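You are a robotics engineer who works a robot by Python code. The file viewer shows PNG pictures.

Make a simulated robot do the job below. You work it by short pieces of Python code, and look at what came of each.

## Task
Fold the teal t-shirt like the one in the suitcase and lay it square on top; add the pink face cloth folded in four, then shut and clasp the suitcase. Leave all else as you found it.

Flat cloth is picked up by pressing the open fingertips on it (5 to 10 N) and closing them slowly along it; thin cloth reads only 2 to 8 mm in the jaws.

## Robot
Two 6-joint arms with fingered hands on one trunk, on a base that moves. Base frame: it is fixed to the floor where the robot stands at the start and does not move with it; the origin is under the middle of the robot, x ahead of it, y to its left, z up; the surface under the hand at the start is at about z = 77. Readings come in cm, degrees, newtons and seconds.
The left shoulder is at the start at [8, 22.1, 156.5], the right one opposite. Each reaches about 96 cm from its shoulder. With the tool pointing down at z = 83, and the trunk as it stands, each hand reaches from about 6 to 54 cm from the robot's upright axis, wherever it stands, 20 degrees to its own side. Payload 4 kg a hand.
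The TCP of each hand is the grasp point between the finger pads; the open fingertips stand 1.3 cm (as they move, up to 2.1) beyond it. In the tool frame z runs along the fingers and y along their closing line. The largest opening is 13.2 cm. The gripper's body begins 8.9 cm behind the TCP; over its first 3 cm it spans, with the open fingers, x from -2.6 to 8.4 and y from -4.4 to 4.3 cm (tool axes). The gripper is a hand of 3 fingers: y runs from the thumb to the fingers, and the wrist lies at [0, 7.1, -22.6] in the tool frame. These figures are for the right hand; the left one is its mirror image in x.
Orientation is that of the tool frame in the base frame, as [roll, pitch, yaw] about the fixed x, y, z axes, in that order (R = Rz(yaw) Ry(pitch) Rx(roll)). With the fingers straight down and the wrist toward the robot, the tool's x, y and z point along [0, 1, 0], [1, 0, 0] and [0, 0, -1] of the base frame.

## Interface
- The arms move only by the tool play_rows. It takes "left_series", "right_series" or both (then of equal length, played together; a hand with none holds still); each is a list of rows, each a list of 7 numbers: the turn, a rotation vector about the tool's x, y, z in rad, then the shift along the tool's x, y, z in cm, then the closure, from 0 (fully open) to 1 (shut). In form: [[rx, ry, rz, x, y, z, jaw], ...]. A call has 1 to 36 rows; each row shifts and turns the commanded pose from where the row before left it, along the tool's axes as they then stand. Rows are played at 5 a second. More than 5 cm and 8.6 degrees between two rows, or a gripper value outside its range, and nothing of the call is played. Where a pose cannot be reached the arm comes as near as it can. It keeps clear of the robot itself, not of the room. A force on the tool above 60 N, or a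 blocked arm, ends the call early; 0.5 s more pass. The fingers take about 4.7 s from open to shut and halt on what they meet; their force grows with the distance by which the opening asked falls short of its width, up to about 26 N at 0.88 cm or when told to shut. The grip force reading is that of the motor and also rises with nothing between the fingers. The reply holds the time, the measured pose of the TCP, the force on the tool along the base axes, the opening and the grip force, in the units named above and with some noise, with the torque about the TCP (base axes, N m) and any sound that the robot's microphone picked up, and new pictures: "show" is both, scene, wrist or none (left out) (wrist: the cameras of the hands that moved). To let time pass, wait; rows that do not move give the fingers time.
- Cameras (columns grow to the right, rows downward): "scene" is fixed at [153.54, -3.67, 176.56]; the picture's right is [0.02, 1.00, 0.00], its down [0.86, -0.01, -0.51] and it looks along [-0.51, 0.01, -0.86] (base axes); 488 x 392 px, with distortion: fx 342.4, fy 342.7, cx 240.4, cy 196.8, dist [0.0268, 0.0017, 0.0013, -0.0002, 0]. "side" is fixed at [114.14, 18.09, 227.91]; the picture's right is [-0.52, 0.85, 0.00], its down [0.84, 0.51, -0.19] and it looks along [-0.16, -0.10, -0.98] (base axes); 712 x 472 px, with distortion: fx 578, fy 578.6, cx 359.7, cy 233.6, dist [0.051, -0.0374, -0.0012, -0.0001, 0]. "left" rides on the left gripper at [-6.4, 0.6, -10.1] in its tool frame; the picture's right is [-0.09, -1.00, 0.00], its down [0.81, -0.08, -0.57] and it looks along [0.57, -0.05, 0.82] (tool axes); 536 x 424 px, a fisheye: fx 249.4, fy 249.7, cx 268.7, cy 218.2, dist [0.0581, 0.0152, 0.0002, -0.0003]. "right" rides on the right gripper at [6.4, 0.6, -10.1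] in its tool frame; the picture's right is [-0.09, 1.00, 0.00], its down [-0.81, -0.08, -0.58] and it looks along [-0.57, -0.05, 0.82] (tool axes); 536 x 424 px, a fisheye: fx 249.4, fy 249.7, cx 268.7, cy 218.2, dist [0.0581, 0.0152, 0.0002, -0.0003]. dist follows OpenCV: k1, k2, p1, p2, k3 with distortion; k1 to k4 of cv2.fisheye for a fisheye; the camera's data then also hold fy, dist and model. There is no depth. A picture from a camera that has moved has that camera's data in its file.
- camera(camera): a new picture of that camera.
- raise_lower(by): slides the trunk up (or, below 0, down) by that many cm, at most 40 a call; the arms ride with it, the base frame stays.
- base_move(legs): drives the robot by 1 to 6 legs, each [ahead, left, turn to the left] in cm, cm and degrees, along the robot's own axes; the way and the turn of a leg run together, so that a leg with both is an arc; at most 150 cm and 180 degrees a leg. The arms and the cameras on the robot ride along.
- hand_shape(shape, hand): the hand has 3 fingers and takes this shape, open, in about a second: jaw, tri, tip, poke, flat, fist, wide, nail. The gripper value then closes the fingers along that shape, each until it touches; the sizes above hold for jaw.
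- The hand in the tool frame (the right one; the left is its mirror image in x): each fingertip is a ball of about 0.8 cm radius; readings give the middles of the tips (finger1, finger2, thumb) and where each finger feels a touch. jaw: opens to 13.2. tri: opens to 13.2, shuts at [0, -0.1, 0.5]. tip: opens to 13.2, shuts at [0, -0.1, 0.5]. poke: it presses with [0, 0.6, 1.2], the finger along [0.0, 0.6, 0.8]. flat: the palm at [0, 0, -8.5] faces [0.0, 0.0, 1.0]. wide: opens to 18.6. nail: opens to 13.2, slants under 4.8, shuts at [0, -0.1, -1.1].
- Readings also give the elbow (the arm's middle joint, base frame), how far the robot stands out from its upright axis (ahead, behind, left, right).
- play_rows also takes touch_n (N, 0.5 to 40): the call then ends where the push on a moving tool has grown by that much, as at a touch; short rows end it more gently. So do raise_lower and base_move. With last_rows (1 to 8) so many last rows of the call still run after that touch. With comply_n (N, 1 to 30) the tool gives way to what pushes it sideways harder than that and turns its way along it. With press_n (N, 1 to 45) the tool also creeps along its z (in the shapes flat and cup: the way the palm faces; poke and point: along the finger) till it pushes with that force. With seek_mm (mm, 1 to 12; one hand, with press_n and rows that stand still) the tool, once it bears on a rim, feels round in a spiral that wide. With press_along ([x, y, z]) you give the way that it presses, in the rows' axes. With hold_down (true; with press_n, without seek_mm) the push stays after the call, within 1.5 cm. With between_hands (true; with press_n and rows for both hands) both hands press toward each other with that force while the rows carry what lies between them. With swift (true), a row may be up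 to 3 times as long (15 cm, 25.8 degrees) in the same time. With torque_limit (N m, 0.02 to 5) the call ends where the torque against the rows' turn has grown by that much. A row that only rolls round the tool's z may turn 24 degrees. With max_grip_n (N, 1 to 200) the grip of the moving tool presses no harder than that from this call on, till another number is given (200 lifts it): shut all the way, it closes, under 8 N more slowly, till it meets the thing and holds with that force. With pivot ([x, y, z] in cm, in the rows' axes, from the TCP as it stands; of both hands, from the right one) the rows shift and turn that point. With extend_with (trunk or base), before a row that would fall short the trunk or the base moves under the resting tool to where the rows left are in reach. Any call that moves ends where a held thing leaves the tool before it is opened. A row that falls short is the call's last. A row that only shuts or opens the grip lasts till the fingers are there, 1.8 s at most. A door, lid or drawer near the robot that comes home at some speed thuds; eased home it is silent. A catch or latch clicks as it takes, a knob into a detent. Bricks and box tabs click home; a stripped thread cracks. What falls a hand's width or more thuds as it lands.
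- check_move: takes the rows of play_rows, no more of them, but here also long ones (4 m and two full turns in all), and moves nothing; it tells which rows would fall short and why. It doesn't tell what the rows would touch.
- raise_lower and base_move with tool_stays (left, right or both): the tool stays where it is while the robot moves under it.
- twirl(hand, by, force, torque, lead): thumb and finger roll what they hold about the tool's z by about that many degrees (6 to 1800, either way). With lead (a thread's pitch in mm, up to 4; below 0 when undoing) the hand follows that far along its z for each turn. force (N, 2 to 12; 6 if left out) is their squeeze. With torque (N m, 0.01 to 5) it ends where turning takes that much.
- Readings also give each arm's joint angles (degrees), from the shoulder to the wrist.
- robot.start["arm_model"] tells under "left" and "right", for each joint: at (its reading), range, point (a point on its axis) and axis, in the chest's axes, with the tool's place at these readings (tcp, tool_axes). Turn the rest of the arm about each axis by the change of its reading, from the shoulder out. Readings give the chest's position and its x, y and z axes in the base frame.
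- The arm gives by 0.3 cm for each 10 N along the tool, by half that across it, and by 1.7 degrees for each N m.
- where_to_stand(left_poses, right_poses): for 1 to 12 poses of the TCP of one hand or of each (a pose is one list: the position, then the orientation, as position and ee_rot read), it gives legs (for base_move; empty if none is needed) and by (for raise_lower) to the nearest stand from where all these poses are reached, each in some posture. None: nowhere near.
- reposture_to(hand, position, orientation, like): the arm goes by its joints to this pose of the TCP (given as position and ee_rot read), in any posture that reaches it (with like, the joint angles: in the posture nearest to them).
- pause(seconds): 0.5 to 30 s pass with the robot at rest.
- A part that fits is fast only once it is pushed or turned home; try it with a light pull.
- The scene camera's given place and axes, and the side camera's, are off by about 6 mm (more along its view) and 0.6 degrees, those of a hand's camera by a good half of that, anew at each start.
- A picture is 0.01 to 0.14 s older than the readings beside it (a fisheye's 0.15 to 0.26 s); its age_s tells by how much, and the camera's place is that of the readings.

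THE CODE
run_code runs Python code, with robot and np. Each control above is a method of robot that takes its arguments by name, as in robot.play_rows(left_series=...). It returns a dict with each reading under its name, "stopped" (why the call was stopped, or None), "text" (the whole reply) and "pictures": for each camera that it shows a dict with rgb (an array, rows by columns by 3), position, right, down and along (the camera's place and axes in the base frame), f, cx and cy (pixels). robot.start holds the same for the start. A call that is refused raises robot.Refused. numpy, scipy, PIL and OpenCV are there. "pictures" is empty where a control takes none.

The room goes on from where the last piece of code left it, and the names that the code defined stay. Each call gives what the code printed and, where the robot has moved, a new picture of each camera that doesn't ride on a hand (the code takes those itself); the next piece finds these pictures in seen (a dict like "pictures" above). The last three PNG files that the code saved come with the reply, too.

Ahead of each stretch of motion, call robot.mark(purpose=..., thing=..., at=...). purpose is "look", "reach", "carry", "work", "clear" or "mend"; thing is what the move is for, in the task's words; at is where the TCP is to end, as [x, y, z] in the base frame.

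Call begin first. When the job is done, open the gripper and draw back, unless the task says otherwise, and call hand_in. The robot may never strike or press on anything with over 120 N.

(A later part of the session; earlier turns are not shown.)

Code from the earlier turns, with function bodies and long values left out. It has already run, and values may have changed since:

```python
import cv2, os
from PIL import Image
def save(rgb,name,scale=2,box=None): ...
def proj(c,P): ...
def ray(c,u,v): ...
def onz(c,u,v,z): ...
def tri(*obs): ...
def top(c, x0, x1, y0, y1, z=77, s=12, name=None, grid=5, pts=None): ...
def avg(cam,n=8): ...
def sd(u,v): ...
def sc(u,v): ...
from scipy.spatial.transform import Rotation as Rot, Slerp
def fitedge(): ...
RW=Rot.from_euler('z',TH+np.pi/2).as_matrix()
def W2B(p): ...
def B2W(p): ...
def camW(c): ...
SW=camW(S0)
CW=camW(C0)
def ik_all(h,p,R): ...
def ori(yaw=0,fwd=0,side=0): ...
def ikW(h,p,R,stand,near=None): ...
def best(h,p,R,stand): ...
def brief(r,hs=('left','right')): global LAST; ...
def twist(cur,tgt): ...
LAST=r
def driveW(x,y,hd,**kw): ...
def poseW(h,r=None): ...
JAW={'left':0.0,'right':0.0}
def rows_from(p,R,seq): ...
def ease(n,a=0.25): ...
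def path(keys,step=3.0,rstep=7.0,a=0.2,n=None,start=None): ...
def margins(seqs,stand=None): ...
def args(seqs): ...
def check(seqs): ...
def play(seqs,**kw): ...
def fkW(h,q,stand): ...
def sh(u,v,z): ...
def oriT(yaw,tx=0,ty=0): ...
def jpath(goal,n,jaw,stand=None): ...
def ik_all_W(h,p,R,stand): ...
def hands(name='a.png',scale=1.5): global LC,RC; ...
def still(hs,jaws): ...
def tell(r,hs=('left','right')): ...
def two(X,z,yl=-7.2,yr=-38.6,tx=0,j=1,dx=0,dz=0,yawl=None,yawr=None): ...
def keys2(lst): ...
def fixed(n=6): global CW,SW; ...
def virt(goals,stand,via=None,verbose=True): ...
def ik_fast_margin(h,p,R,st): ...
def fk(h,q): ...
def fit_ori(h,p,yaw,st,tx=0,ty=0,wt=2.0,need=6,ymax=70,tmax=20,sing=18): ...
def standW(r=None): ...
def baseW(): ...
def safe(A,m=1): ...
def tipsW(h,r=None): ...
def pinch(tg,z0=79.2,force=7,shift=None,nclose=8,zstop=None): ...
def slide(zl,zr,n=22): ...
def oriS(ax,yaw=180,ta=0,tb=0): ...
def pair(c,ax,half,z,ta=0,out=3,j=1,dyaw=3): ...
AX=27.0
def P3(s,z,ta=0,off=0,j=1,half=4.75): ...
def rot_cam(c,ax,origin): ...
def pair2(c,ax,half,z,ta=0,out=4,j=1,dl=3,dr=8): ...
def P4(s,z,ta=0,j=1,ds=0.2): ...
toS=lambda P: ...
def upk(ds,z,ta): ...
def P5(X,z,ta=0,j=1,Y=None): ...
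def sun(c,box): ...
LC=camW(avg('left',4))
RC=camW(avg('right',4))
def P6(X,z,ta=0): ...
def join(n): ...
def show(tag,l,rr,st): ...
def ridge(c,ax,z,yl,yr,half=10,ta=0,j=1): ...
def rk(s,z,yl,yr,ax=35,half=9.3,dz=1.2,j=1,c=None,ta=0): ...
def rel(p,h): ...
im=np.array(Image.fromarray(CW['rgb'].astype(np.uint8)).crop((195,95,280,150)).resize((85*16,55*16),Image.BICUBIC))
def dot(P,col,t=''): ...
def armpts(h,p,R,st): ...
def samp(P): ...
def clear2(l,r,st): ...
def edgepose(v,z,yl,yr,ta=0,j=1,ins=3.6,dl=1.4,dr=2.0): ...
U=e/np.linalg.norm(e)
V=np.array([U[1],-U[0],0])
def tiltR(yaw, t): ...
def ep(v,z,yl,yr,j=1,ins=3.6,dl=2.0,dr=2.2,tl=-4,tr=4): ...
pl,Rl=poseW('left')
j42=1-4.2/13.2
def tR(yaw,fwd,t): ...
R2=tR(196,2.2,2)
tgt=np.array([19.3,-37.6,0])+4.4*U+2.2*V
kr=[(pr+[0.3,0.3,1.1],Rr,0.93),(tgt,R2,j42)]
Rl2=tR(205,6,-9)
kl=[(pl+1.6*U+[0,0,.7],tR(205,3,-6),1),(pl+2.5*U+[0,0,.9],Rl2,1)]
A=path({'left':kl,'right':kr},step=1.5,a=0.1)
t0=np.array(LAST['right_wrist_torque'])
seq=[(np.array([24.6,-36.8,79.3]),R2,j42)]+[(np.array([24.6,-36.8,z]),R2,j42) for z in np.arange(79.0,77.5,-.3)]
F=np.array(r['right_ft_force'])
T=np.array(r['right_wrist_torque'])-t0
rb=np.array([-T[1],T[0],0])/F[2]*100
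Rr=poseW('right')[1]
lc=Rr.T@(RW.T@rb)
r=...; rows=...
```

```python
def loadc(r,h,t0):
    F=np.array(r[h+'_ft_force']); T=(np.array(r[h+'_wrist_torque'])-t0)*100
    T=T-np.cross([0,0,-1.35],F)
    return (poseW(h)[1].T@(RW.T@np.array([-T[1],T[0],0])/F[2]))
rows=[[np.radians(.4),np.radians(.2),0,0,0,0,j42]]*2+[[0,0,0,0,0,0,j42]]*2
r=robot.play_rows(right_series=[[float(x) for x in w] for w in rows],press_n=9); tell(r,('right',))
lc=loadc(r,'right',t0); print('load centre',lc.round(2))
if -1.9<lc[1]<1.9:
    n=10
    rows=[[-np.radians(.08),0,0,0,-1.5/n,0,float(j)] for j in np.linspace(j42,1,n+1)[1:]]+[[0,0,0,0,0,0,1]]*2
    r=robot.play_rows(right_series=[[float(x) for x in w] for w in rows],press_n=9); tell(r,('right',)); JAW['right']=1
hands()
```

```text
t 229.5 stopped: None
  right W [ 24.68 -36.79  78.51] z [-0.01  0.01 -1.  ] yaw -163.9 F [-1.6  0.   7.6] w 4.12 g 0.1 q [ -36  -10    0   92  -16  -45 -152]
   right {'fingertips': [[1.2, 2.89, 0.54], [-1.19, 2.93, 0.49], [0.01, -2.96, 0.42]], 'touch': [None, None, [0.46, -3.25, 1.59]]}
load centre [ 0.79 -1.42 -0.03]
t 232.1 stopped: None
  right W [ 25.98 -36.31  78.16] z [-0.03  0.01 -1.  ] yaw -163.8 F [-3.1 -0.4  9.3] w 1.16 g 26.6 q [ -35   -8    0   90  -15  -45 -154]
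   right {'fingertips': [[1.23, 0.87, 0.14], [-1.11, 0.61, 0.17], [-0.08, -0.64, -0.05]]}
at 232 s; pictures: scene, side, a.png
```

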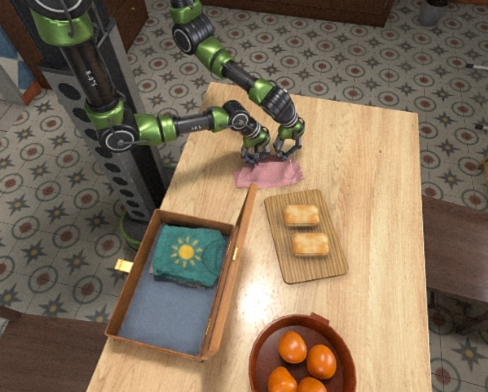

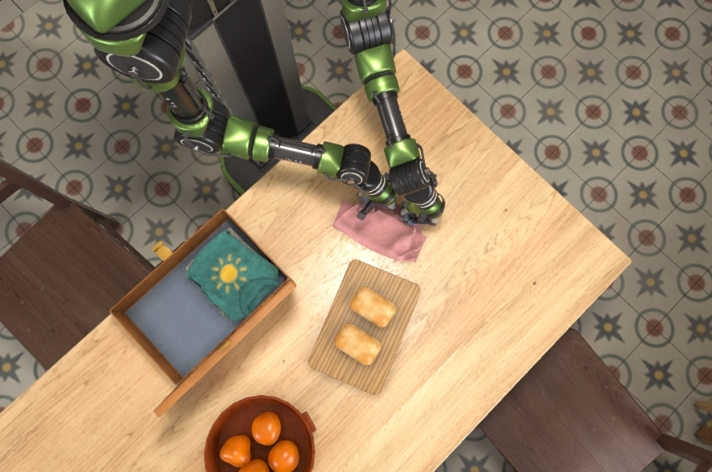

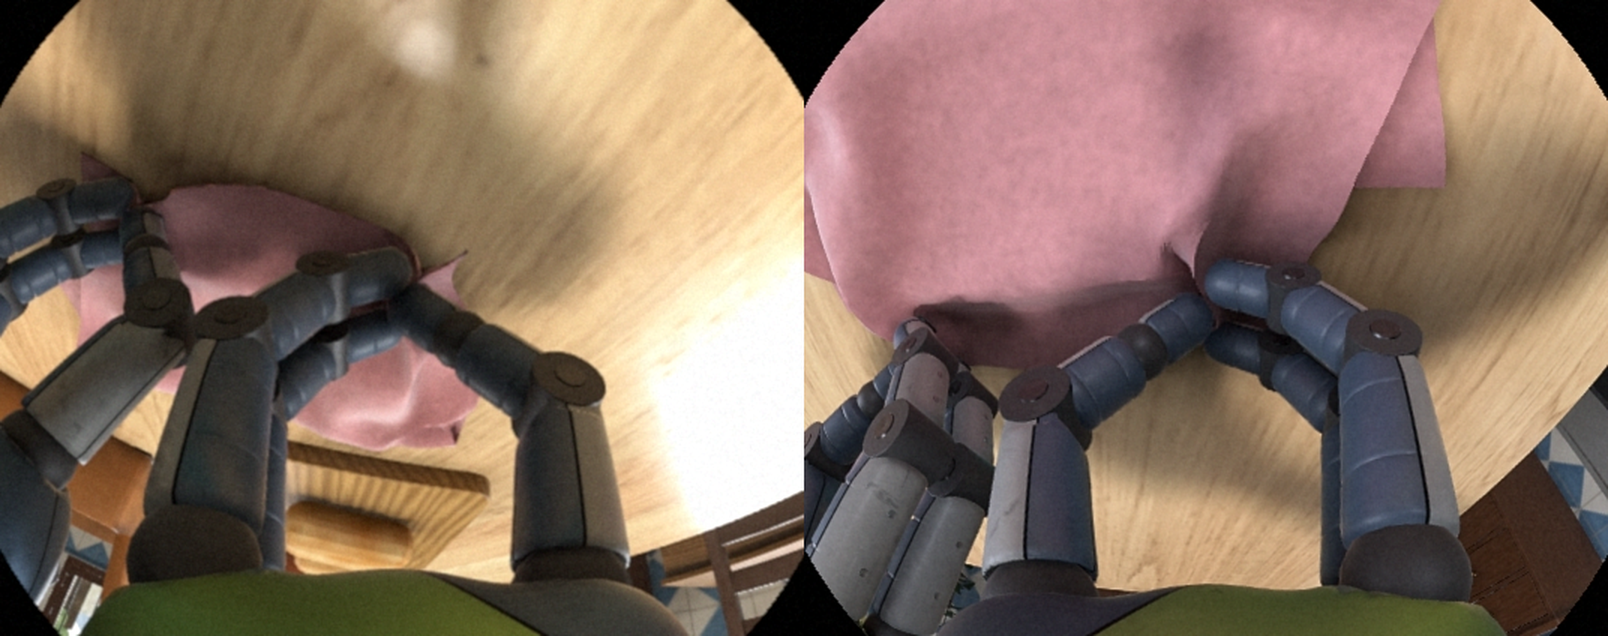

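```python
pl0,Rl0=poseW('left'); pr0,Rr0=poseW('right')
def mv(v,z,ta=0,dyl=0,dyr=0,j=1,sq=0.15,u=0):
    T=Rot.from_rotvec(-U*np.radians(ta)).as_matrix(); Z=lambda a:Rot.from_euler('z',a,degrees=True).as_matrix()
    a=pl0+v*V+(u-sq)*U; b=pr0+v*V+(u+sq)*U; a[2]=z; b[2]=z
    return (a,T@Z(dyl)@Rl0,j),(b,T@Z(dyr)@Rr0,j)
ks=[mv(1.2,82,-3,0,-2),mv(5,88.5,-9,-2,-7),mv(10,92.8,-15,-4,-12)]
print([clear2(*k,standW()) for k in ks])
A=path(keys2(ks),step=1.8); margins(A); check(A)
if safe(A):
    robot.mark(purpose='mend',thing='pink face cloth',at=W2B(ks[-1][1][0]).tolist())
    r=play(A); hands(); fixed(4)
    top(LC,8,48,-58,-18,z=77.2,s=20,name='b.png')
    save(CW['rgb'],'c.png',8,box=(210,115,320,205))
```

```text
[(51, 13, np.float64(11.1), np.float64(27.3)), (38, 6, np.float64(11.2), np.float64(22.8)), (31, 1, np.float64(11.3), np.float64(16.8))]
left 12 margins [57, 54, 51, 48, 45, 42, 39, 37, 34, 33, 32, 31]
   max joint step [1. 3. 0. 3. 1. 3. 1.] end q [ -37.   28.    0.   68.  -31.  -83. -123.]
right 12 margins [16, 15, 13, 11, 10, 8, 7, 5, 4, 3, 2, 1]
   max joint step [3. 1. 0. 3. 3. 3. 2.] end q [  -9.   -6.    0.  112.   10.  -71. -170.]
n 12 max step [(np.float64(1.86), np.float64(1.7)), (np.float64(1.8), np.float64(2.1))]
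every row is in reach
left fingertips at the last pose, as now bent (base frame): [[87.0, 14.5, 92.7], [89.4, 14.9, 92.4], [88.1, 15.7, 92.7]]
right fingertips at the last pose, as now bent (base frame): [[89.7, 3.4, 92.1], [87.5, 4.1, 92.7], [88.9, 5.1, 92.4]]
t 235.4 stopped: None
  left W [ 40.86 -42.07  92.77] z [-0.15  0.05 -0.99] yaw -157.4 F [-0.3  0.1  0. ] w 0.64 g 25.7 q [ -37   28    0   69  -31  -84 -123]
  right W [ 30.5  -45.34  92.48] z [-0.14  0.24 -0.96] yaw -174.9 F [-0.4  0.1 -0.3] w 0.68 g 25.8 q [  -9   -7    0  112    9  -71 -170]
  > left joints allow a turn about the tool's z of: [40.0, -80.0]
  > right joints allow a turn about the tool's z of: [20.0, 0.0]
at 235 s; pictures: scene, side, a.png, b.png, c.png
```

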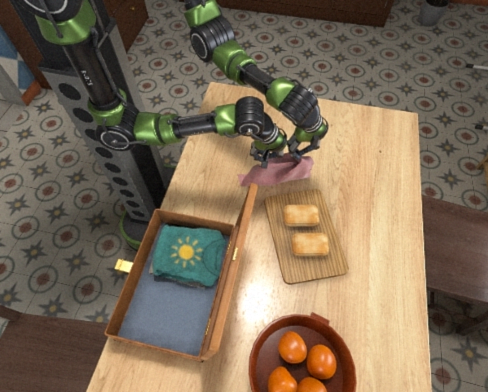

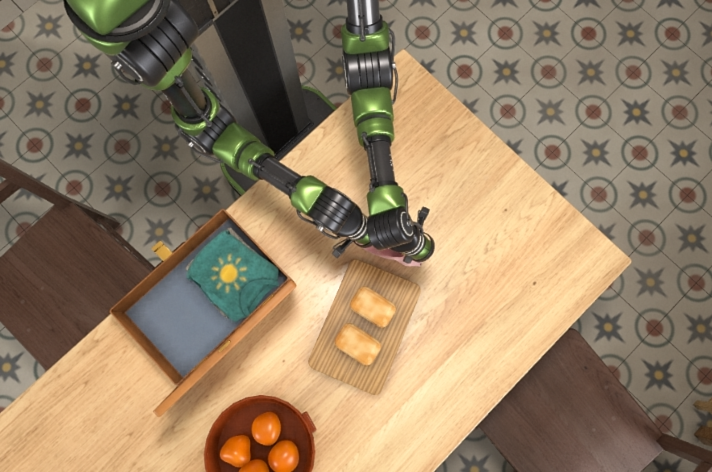

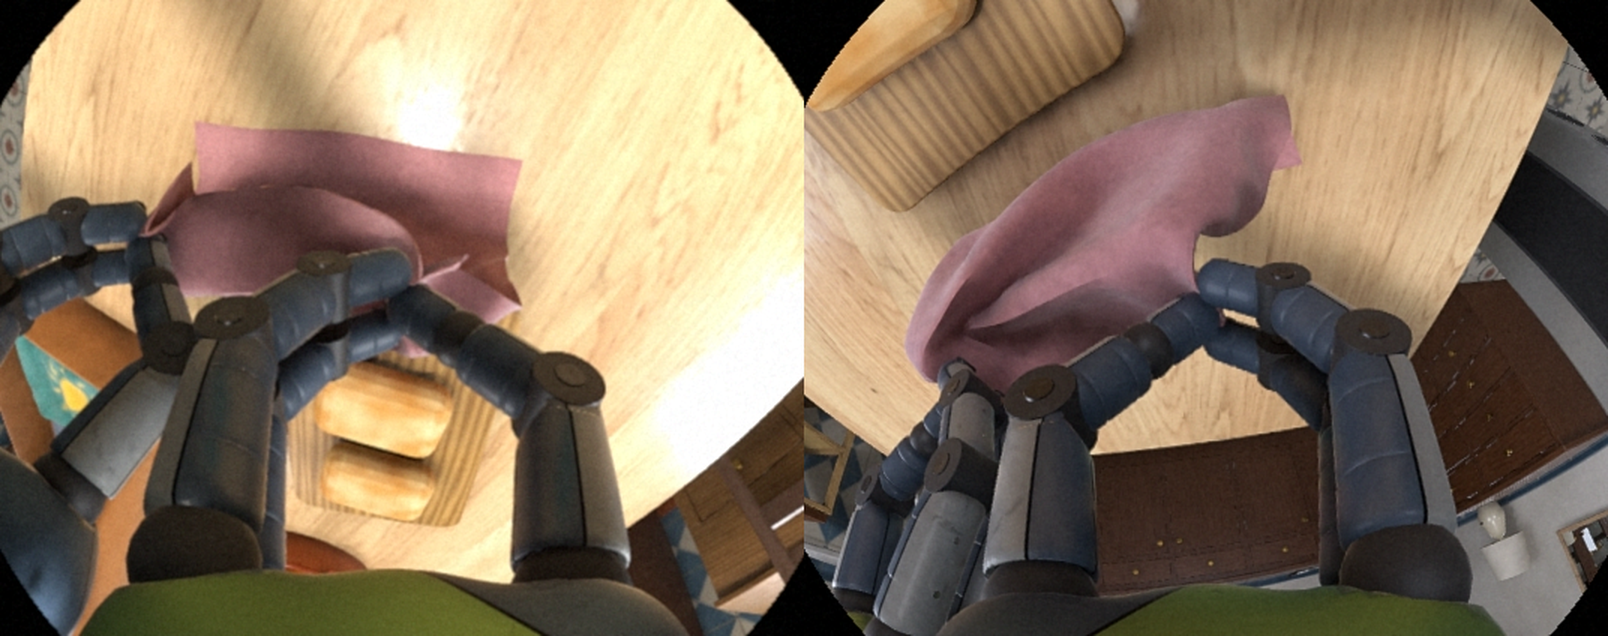

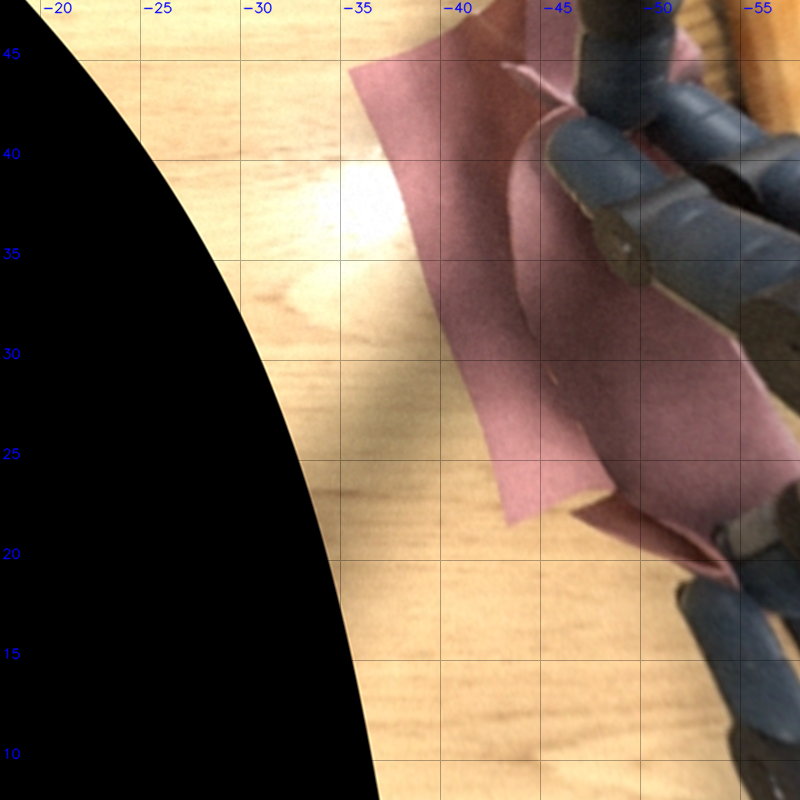

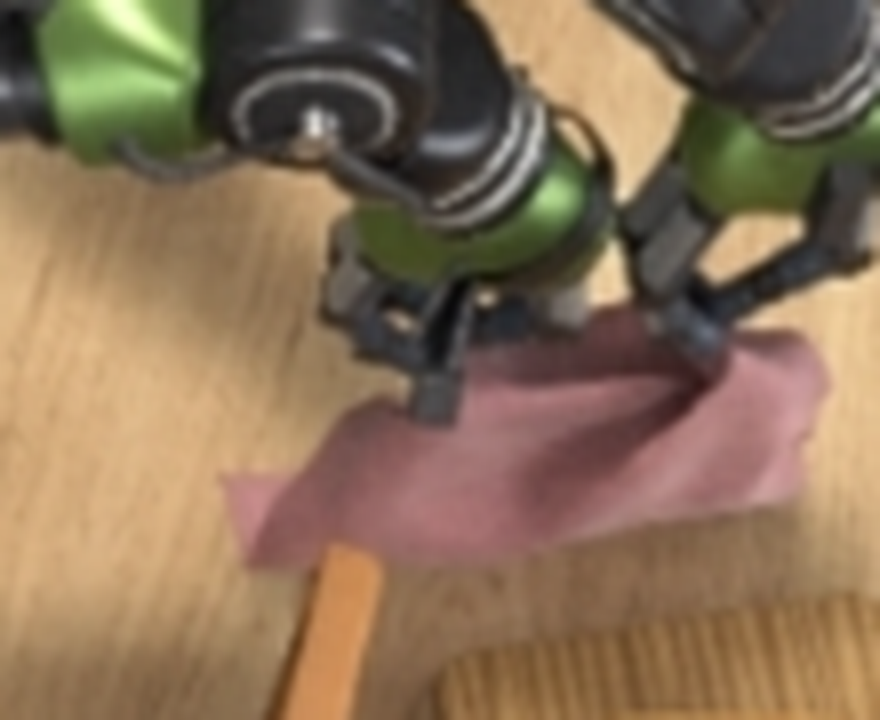

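```python
LRc=np.array([21.7,-43.3,0]); LLc=np.array([44.5,-35.4,0])
def setedge(a,b):
    global U,V,EC,AX
    e=b-a; e[2]=0; U=e/np.linalg.norm(e); V=np.array([U[1],-U[0],0]); EC=(a+b)/2; EC[2]=0; AX=np.degrees(np.arctan2(U[1],U[0])); print('edge',EC.round(1),round(AX,1),round(np.linalg.norm(e),1))
setedge(LRc,LLc)
def eh(v,z,ta=0,half=5.6,u=0.2,j=1,dyl=0,dyr=0):
    T=Rot.from_rotvec(-U*np.radians(ta)).as_matrix(); Z=lambda a:Rot.from_euler('z',a,degrees=True).as_matrix()
    a=EC+v*V+(u+half)*U; b=EC+v*V+(u-half)*U; a[2]=z; b[2]=z
    return (a,T@Z(AX-25.3+dyl)@Rl0,j),(b,T@Z(AX-25.3+dyr)@Rr0,j)
ks=[eh(0.5,92.3,-9,u=0.6,half=5.5,dyr=-3),eh(-2.3,89.5,-4,u=.3),eh(-2.6,84,0)]
print([clear2(*k,standW()) for k in ks])
A=path(keys2(ks),step=1.5); margins(A); check(A)
if safe(A):
    robot.mark(purpose='work',thing='pink face cloth',at=W2B(ks[-1][1][0]).tolist())
    r=play(A); hands(); fixed(4)
    top(LC,8,48,-58,-18,z=77.2,s=20,name='b.png')
    top(RC,8,48,-58,-18,z=77.2,s=20,name='c.png')
```

```text
edge [ 33.1 -39.3   0. ] 19.1 24.1
[(34, 8, np.float64(11.7), np.float64(22.6)), (41, 12, np.float64(11.7), np.float64(26.5)), (48, 18, np.float64(11.6), np.float64(27.6))]
left 12 margins [31, 32, 33, 34, 36, 38, 41, 44, 45, 46, 47, 48]
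   max joint step [1. 3. 0. 5. 1. 3. 1.] end q [ -28.    9.    0.   81.  -22.  -62. -124.]
right 12 margins [2, 4, 6, 7, 9, 11, 12, 13, 15, 16, 17, 18]
   max joint step [3. 1. 0. 2. 3. 2. 2.] end q [ -31.   -9.    0.  101.  -15.  -56. -154.]
n 12 max step [(np.float64(1.56), np.float64(1.9)), (np.float64(1.58), np.float64(2.0))]
every row is in reach
left fingertips at the last pose, as now bent (base frame): [[79.4, 13.3, 83.7], [81.8, 13.5, 84.0], [80.4, 14.4, 84.0]]
right fingertips at the last pose, as now bent (base frame): [[82.6, 2.2, 83.7], [80.2, 2.3, 83.9], [81.5, 3.2, 84.0]]
t 238.6 stopped: None
  left W [ 37.71 -34.87  84.04] z [-0.05 -0.18 -0.98] yaw -161.4 F [-0.7  1.3  0. ] w 0.64 g 25.8 q [ -28    9    0   81  -22  -62 -124]
  right W [ 27.1  -38.53  84.02] z [-0.03  0.01 -1.  ] yaw -169.9 F [ 0.  -0.1  0. ] w 0.64 g 25.8 q [ -32  -10    0  101  -15  -56 -154]
  > left joints allow a turn about the tool's z of: [30.0, -120.0]
  > right joints allow a turn about the tool's z of: [20.0, -10.0]
at 239 s; pictures: scene, side, a.png, b.png, c.png
```

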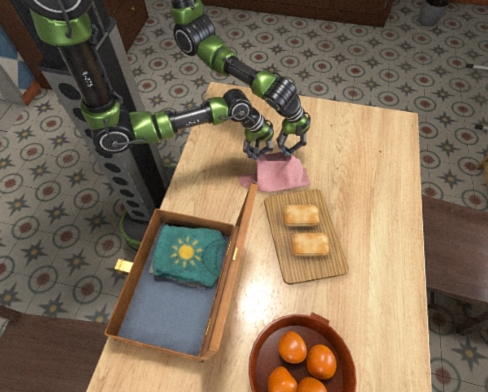

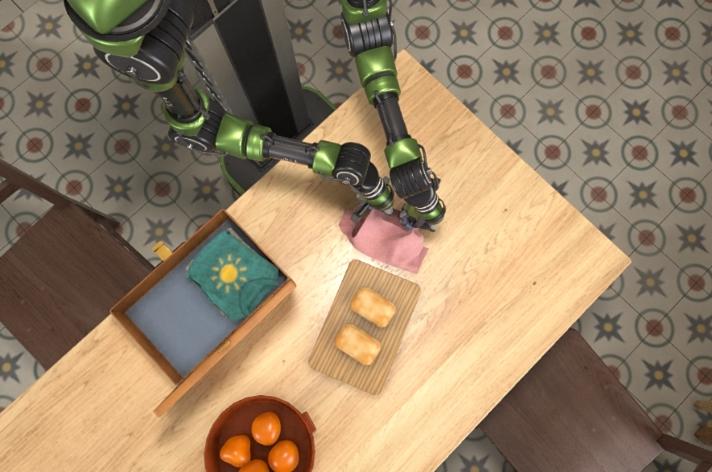

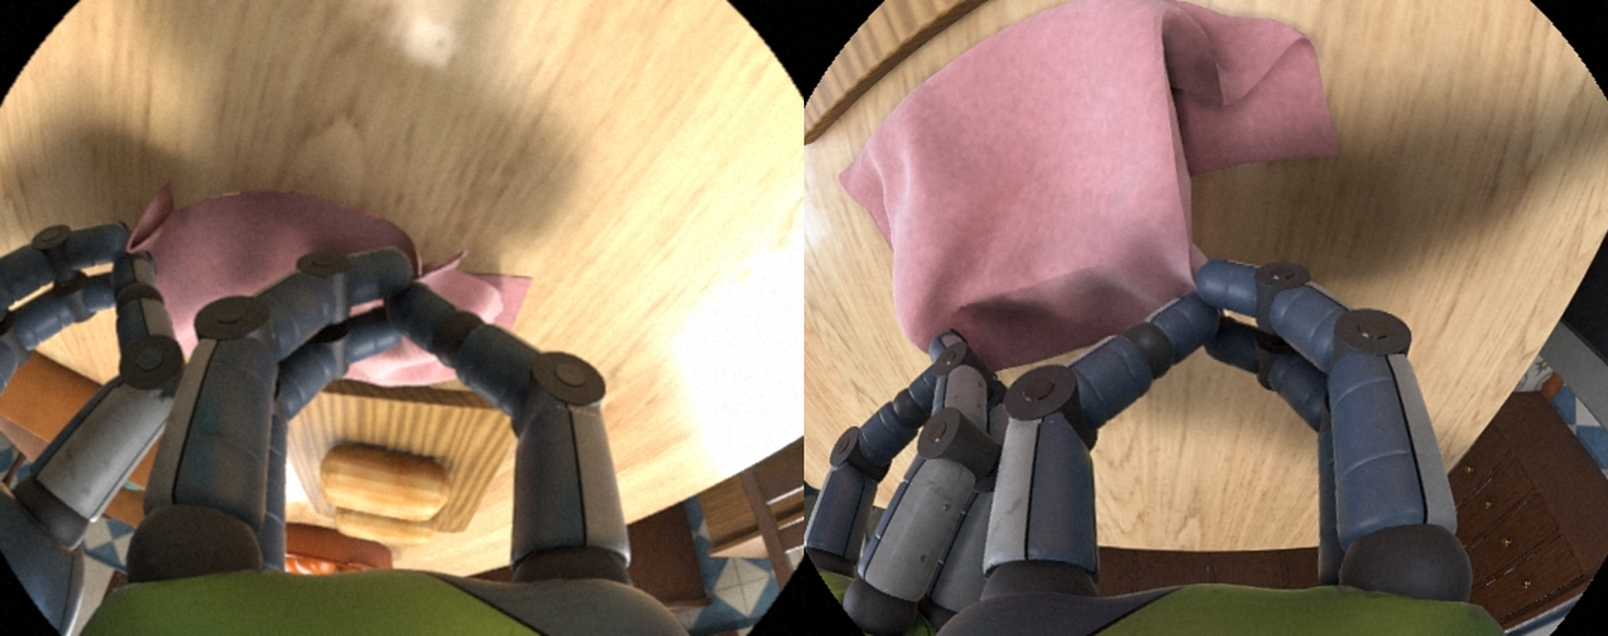

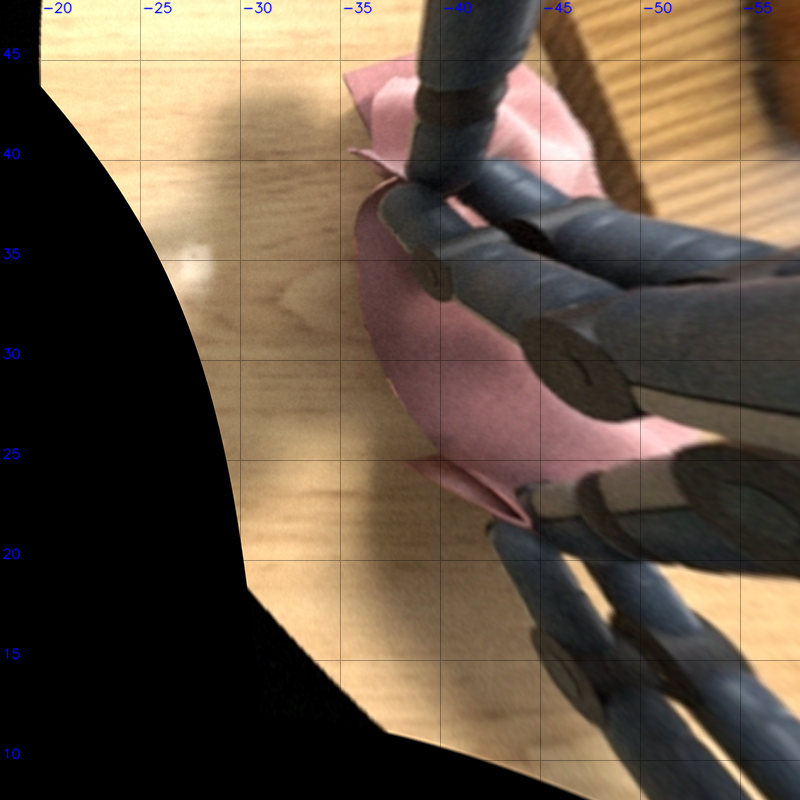

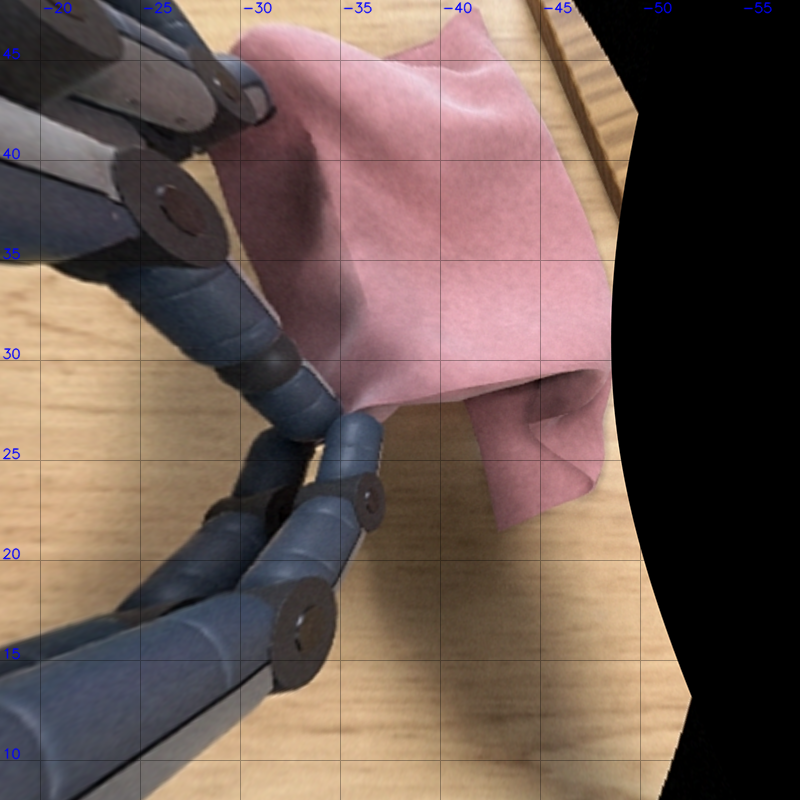

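```python
RA=camW(avg('right',6)); LA=camW(avg('left',6)); fixed(8)
save(RA['rgb'],'a.png',5,box=(170,0,390,230))
save(LA['rgb'],'b.png',5,box=(60,100,370,280))
a=Image.fromarray(CW['rgb'].astype(np.uint8)).crop((230,135,320,200)).resize((900,650),Image.BICUBIC)
b=Image.fromarray(SW['rgb'].astype(np.uint8)).crop((330,195,440,285)).resize((795,650),Image.BICUBIC)
Image.fromarray(np.hstack([np.array(a),np.array(b)])).save('c.png')
```

```text
at 239 s; pictures: a.png, b.png, c.png
```

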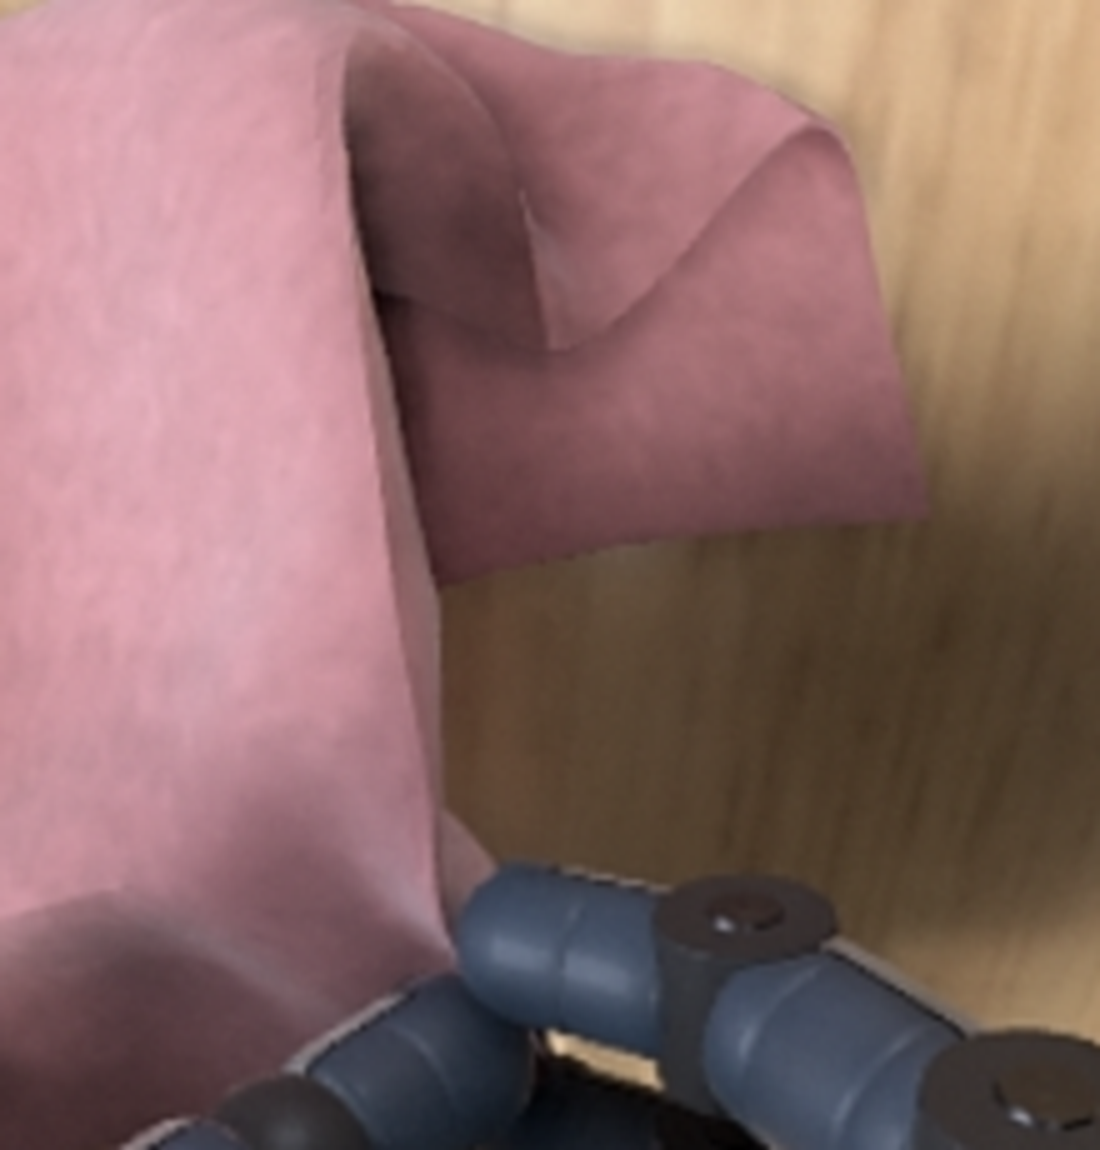

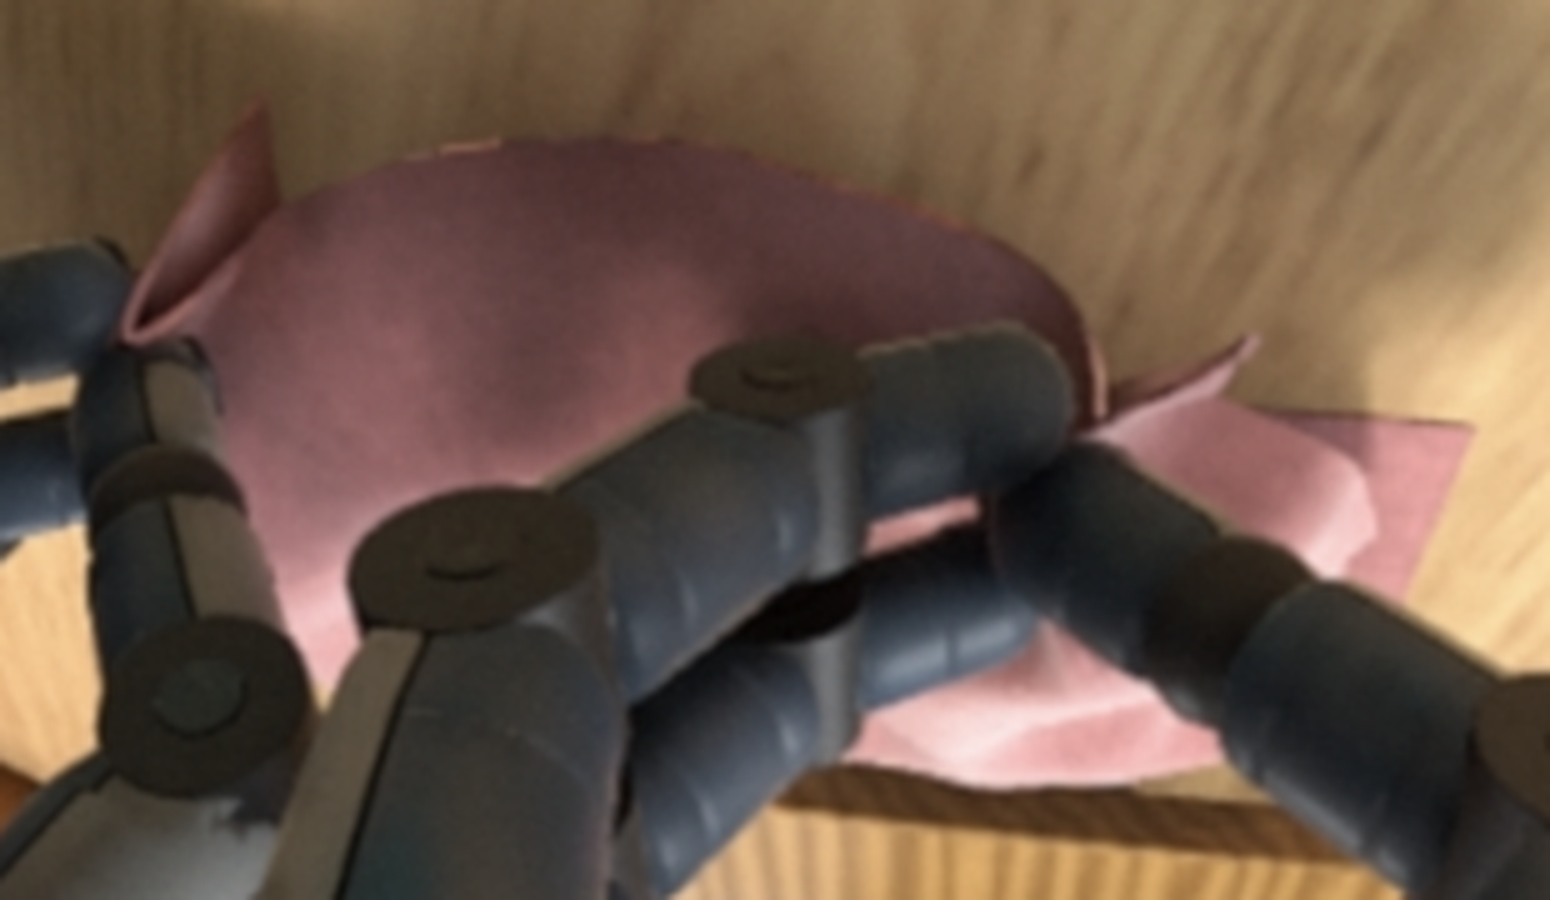

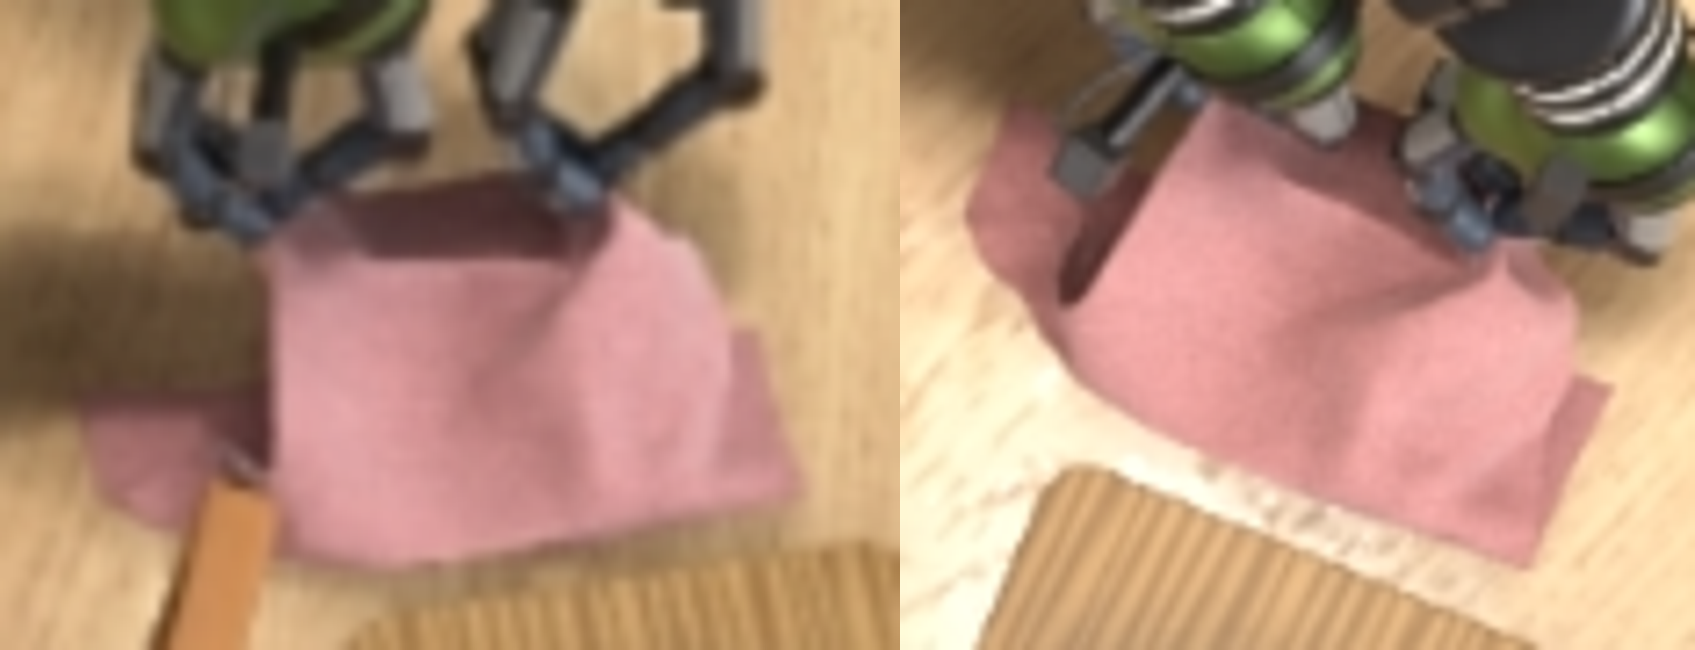

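```python
o=-.5
pl,Rl=poseW('left'); pr,Rr=poseW('right')
# top edge as seen by the left camera, cut with the upright plane behind the pinch line
pts=[(128,335),(190,290),(280,210),(400,160),(520,140),(660,142),(800,172),(930,215),(1030,270),(1090,340),(1103,415)]
mid=(pl+pr)/2
for off in (-1.0,-1.6,-2.2):
    P=[]
    for u,v in pts:
        d=ray(LA,60+u/5+o,100+v/5+o); t=((mid+off*V-LA['position'])@V)/(d@V); P.append(LA['position']+t*d)
    P=np.array(P); print(off,'arc',np.linalg.norm(np.diff(P,axis=0),axis=1).sum().round(1),[(round((p-mid)@U,1),round(p[2],1)) for p in P])
    Ps=P
    im=RA['rgb'].astype(np.uint8).copy() if off==-1.0 else im
    for p in P:
        q=proj(RA,p); cv2.circle(im,(int(round(q[0])),int(round(q[1]))),1,{-1.0:(255,0,0),-1.6:(0,255,0),-2.2:(0,0,255)}[off],-1)
save(im,'a.png',4,box=(50,150,330,330))
```

```text
-1.0 arc 17.4 [(np.float64(-5.0), np.float64(83.7)), (np.float64(-4.8), np.float64(82.7)), (np.float64(-4.8), np.float64(80.7)), (np.float64(-3.9), np.float64(79.1)), (np.float64(-2.4), np.float64(78.3)), (np.float64(-0.4), np.float64(78.1)), (np.float64(1.8), np.float64(78.7)), (np.float64(3.6), np.float64(79.5)), (np.float64(5.0), np.float64(80.6)), (np.float64(5.8), np.float64(81.9)), (np.float64(6.0), np.float64(83.2))]
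-1.6 arc 15.9 [(np.float64(-4.0), np.float64(84.5)), (np.float64(-3.9), np.float64(83.6)), (np.float64(-3.9), np.float64(81.7)), (np.float64(-3.0), np.float64(80.3)), (np.float64(-1.7), np.float64(79.6)), (np.float64(0.2), np.float64(79.4)), (np.float64(2.1), np.float64(79.9)), (np.float64(3.8), np.float64(80.7)), (np.float64(5.1), np.float64(81.6)), (np.float64(5.8), np.float64(82.8)), (np.float64(6.0), np.float64(84.0))]
-2.2 arc 14.4 [(np.float64(-3.1), np.float64(85.3)), (np.float64(-2.9), np.float64(84.5)), (np.float64(-3.0), np.float64(82.8)), (np.float64(-2.2), np.float64(81.5)), (np.float64(-1.0), np.float64(80.8)), (np.float64(0.7), np.float64(80.7)), (np.float64(2.5), np.float64(81.1)), (np.float64(4.0), np.float64(81.8)), (np.float64(5.2), np.float64(82.7)), (np.float64(5.8), np.float64(83.8)), (np.float64(6.0), np.float64(84.9))]
at 239 s; pictures: a.png
```

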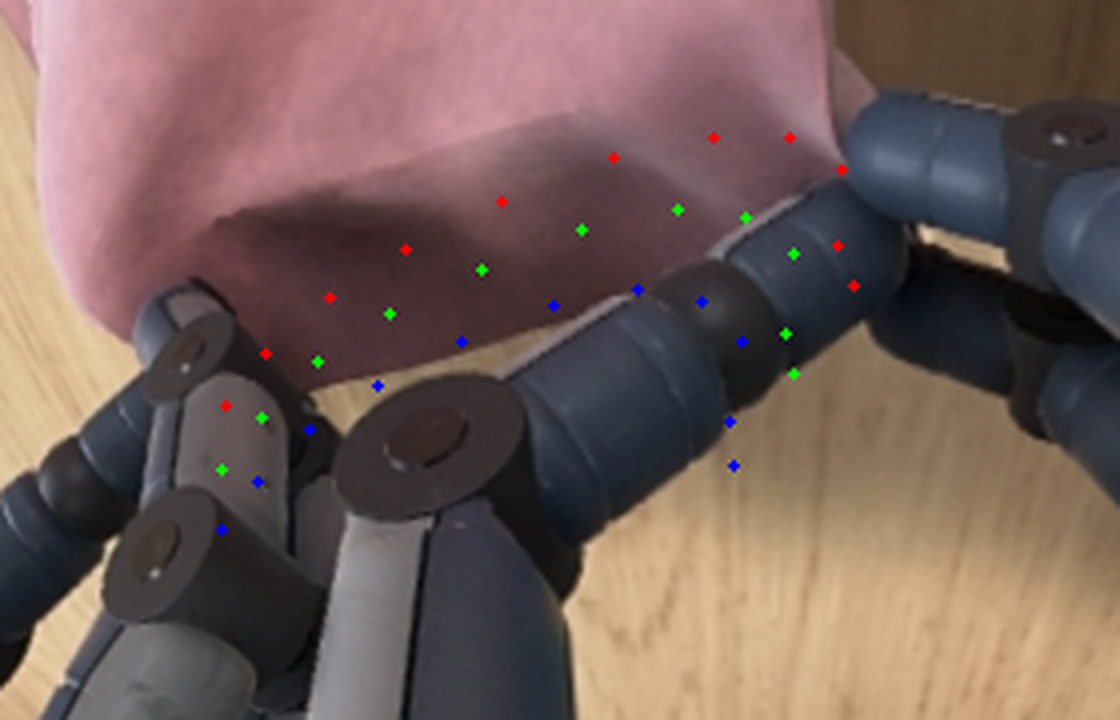

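```python
setedge(np.array([21.5,-42.8,0.]),np.array([44.3,-35.1,0.]))
ks=[eh(1.5,88.5,-6,half=6.6,u=0,dyr=-3),eh(7.5,91.5,-12,half=7.3,u=0,dyr=-10)]
print([clear2(*k,standW()) for k in ks+[eh(9.5,87.5,-12,half=7.3,u=0,dyr=-12)]])
A=path(keys2(ks),step=1.7); margins(A)
if safe(A):
    robot.mark(purpose='mend',thing='pink face cloth',at=W2B(ks[-1][1][0]).tolist())
    r=play(A); hands(); fixed(4)
    top(LC,8,48,-58,-18,z=77.2,s=20,name='b.png')
    save(CW['rgb'],'c.png',9,box=(220,120,325,205))
```

```text
edge [ 32.9 -39.    0. ] 18.7 24.1
[(43, 9, np.float64(13.2), np.float64(22.8)), (38, 2, np.float64(14.4), np.float64(15.6)), (46, 0, np.float64(14.5), np.float64(13.5))]
left 9 margins [47, 47, 45, 43, 41, 40, 38, 38, 38]
   max joint step [1. 3. 0. 4. 1. 3. 1.] end q [ -37.   29.    0.   64.  -30.  -77. -122.]
right 9 margins [17, 14, 12, 10, 8, 7, 5, 3, 2]
   max joint step [4. 1. 0. 3. 3. 2. 2.] end q [  -7.  -12.    0.  116.    6.  -68. -169.]
t 240.9 stopped: None
  left W [ 41.93 -44.    91.51] z [-0.12  0.02 -0.99] yaw -160.3 F [-8.6 -2.5 -0.5] w 0.56 g 26.0 q [ -38   29    0   65  -30  -78 -121]
  right W [ 28.57 -48.41  91.63] z [-0.08  0.21 -0.97] yaw -180.0 F [ 7.3  3.2 -0.6] w 0.52 g 25.9 q [  -7  -12    0  116    6  -67 -169]
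  > left joints allow a turn about the tool's z of: [40.0, -60.0]
  > right joints allow a turn about the tool's z of: [50.0, 0.0]
at 242 s; pictures: scene, side, a.png, b.png, c.png
```

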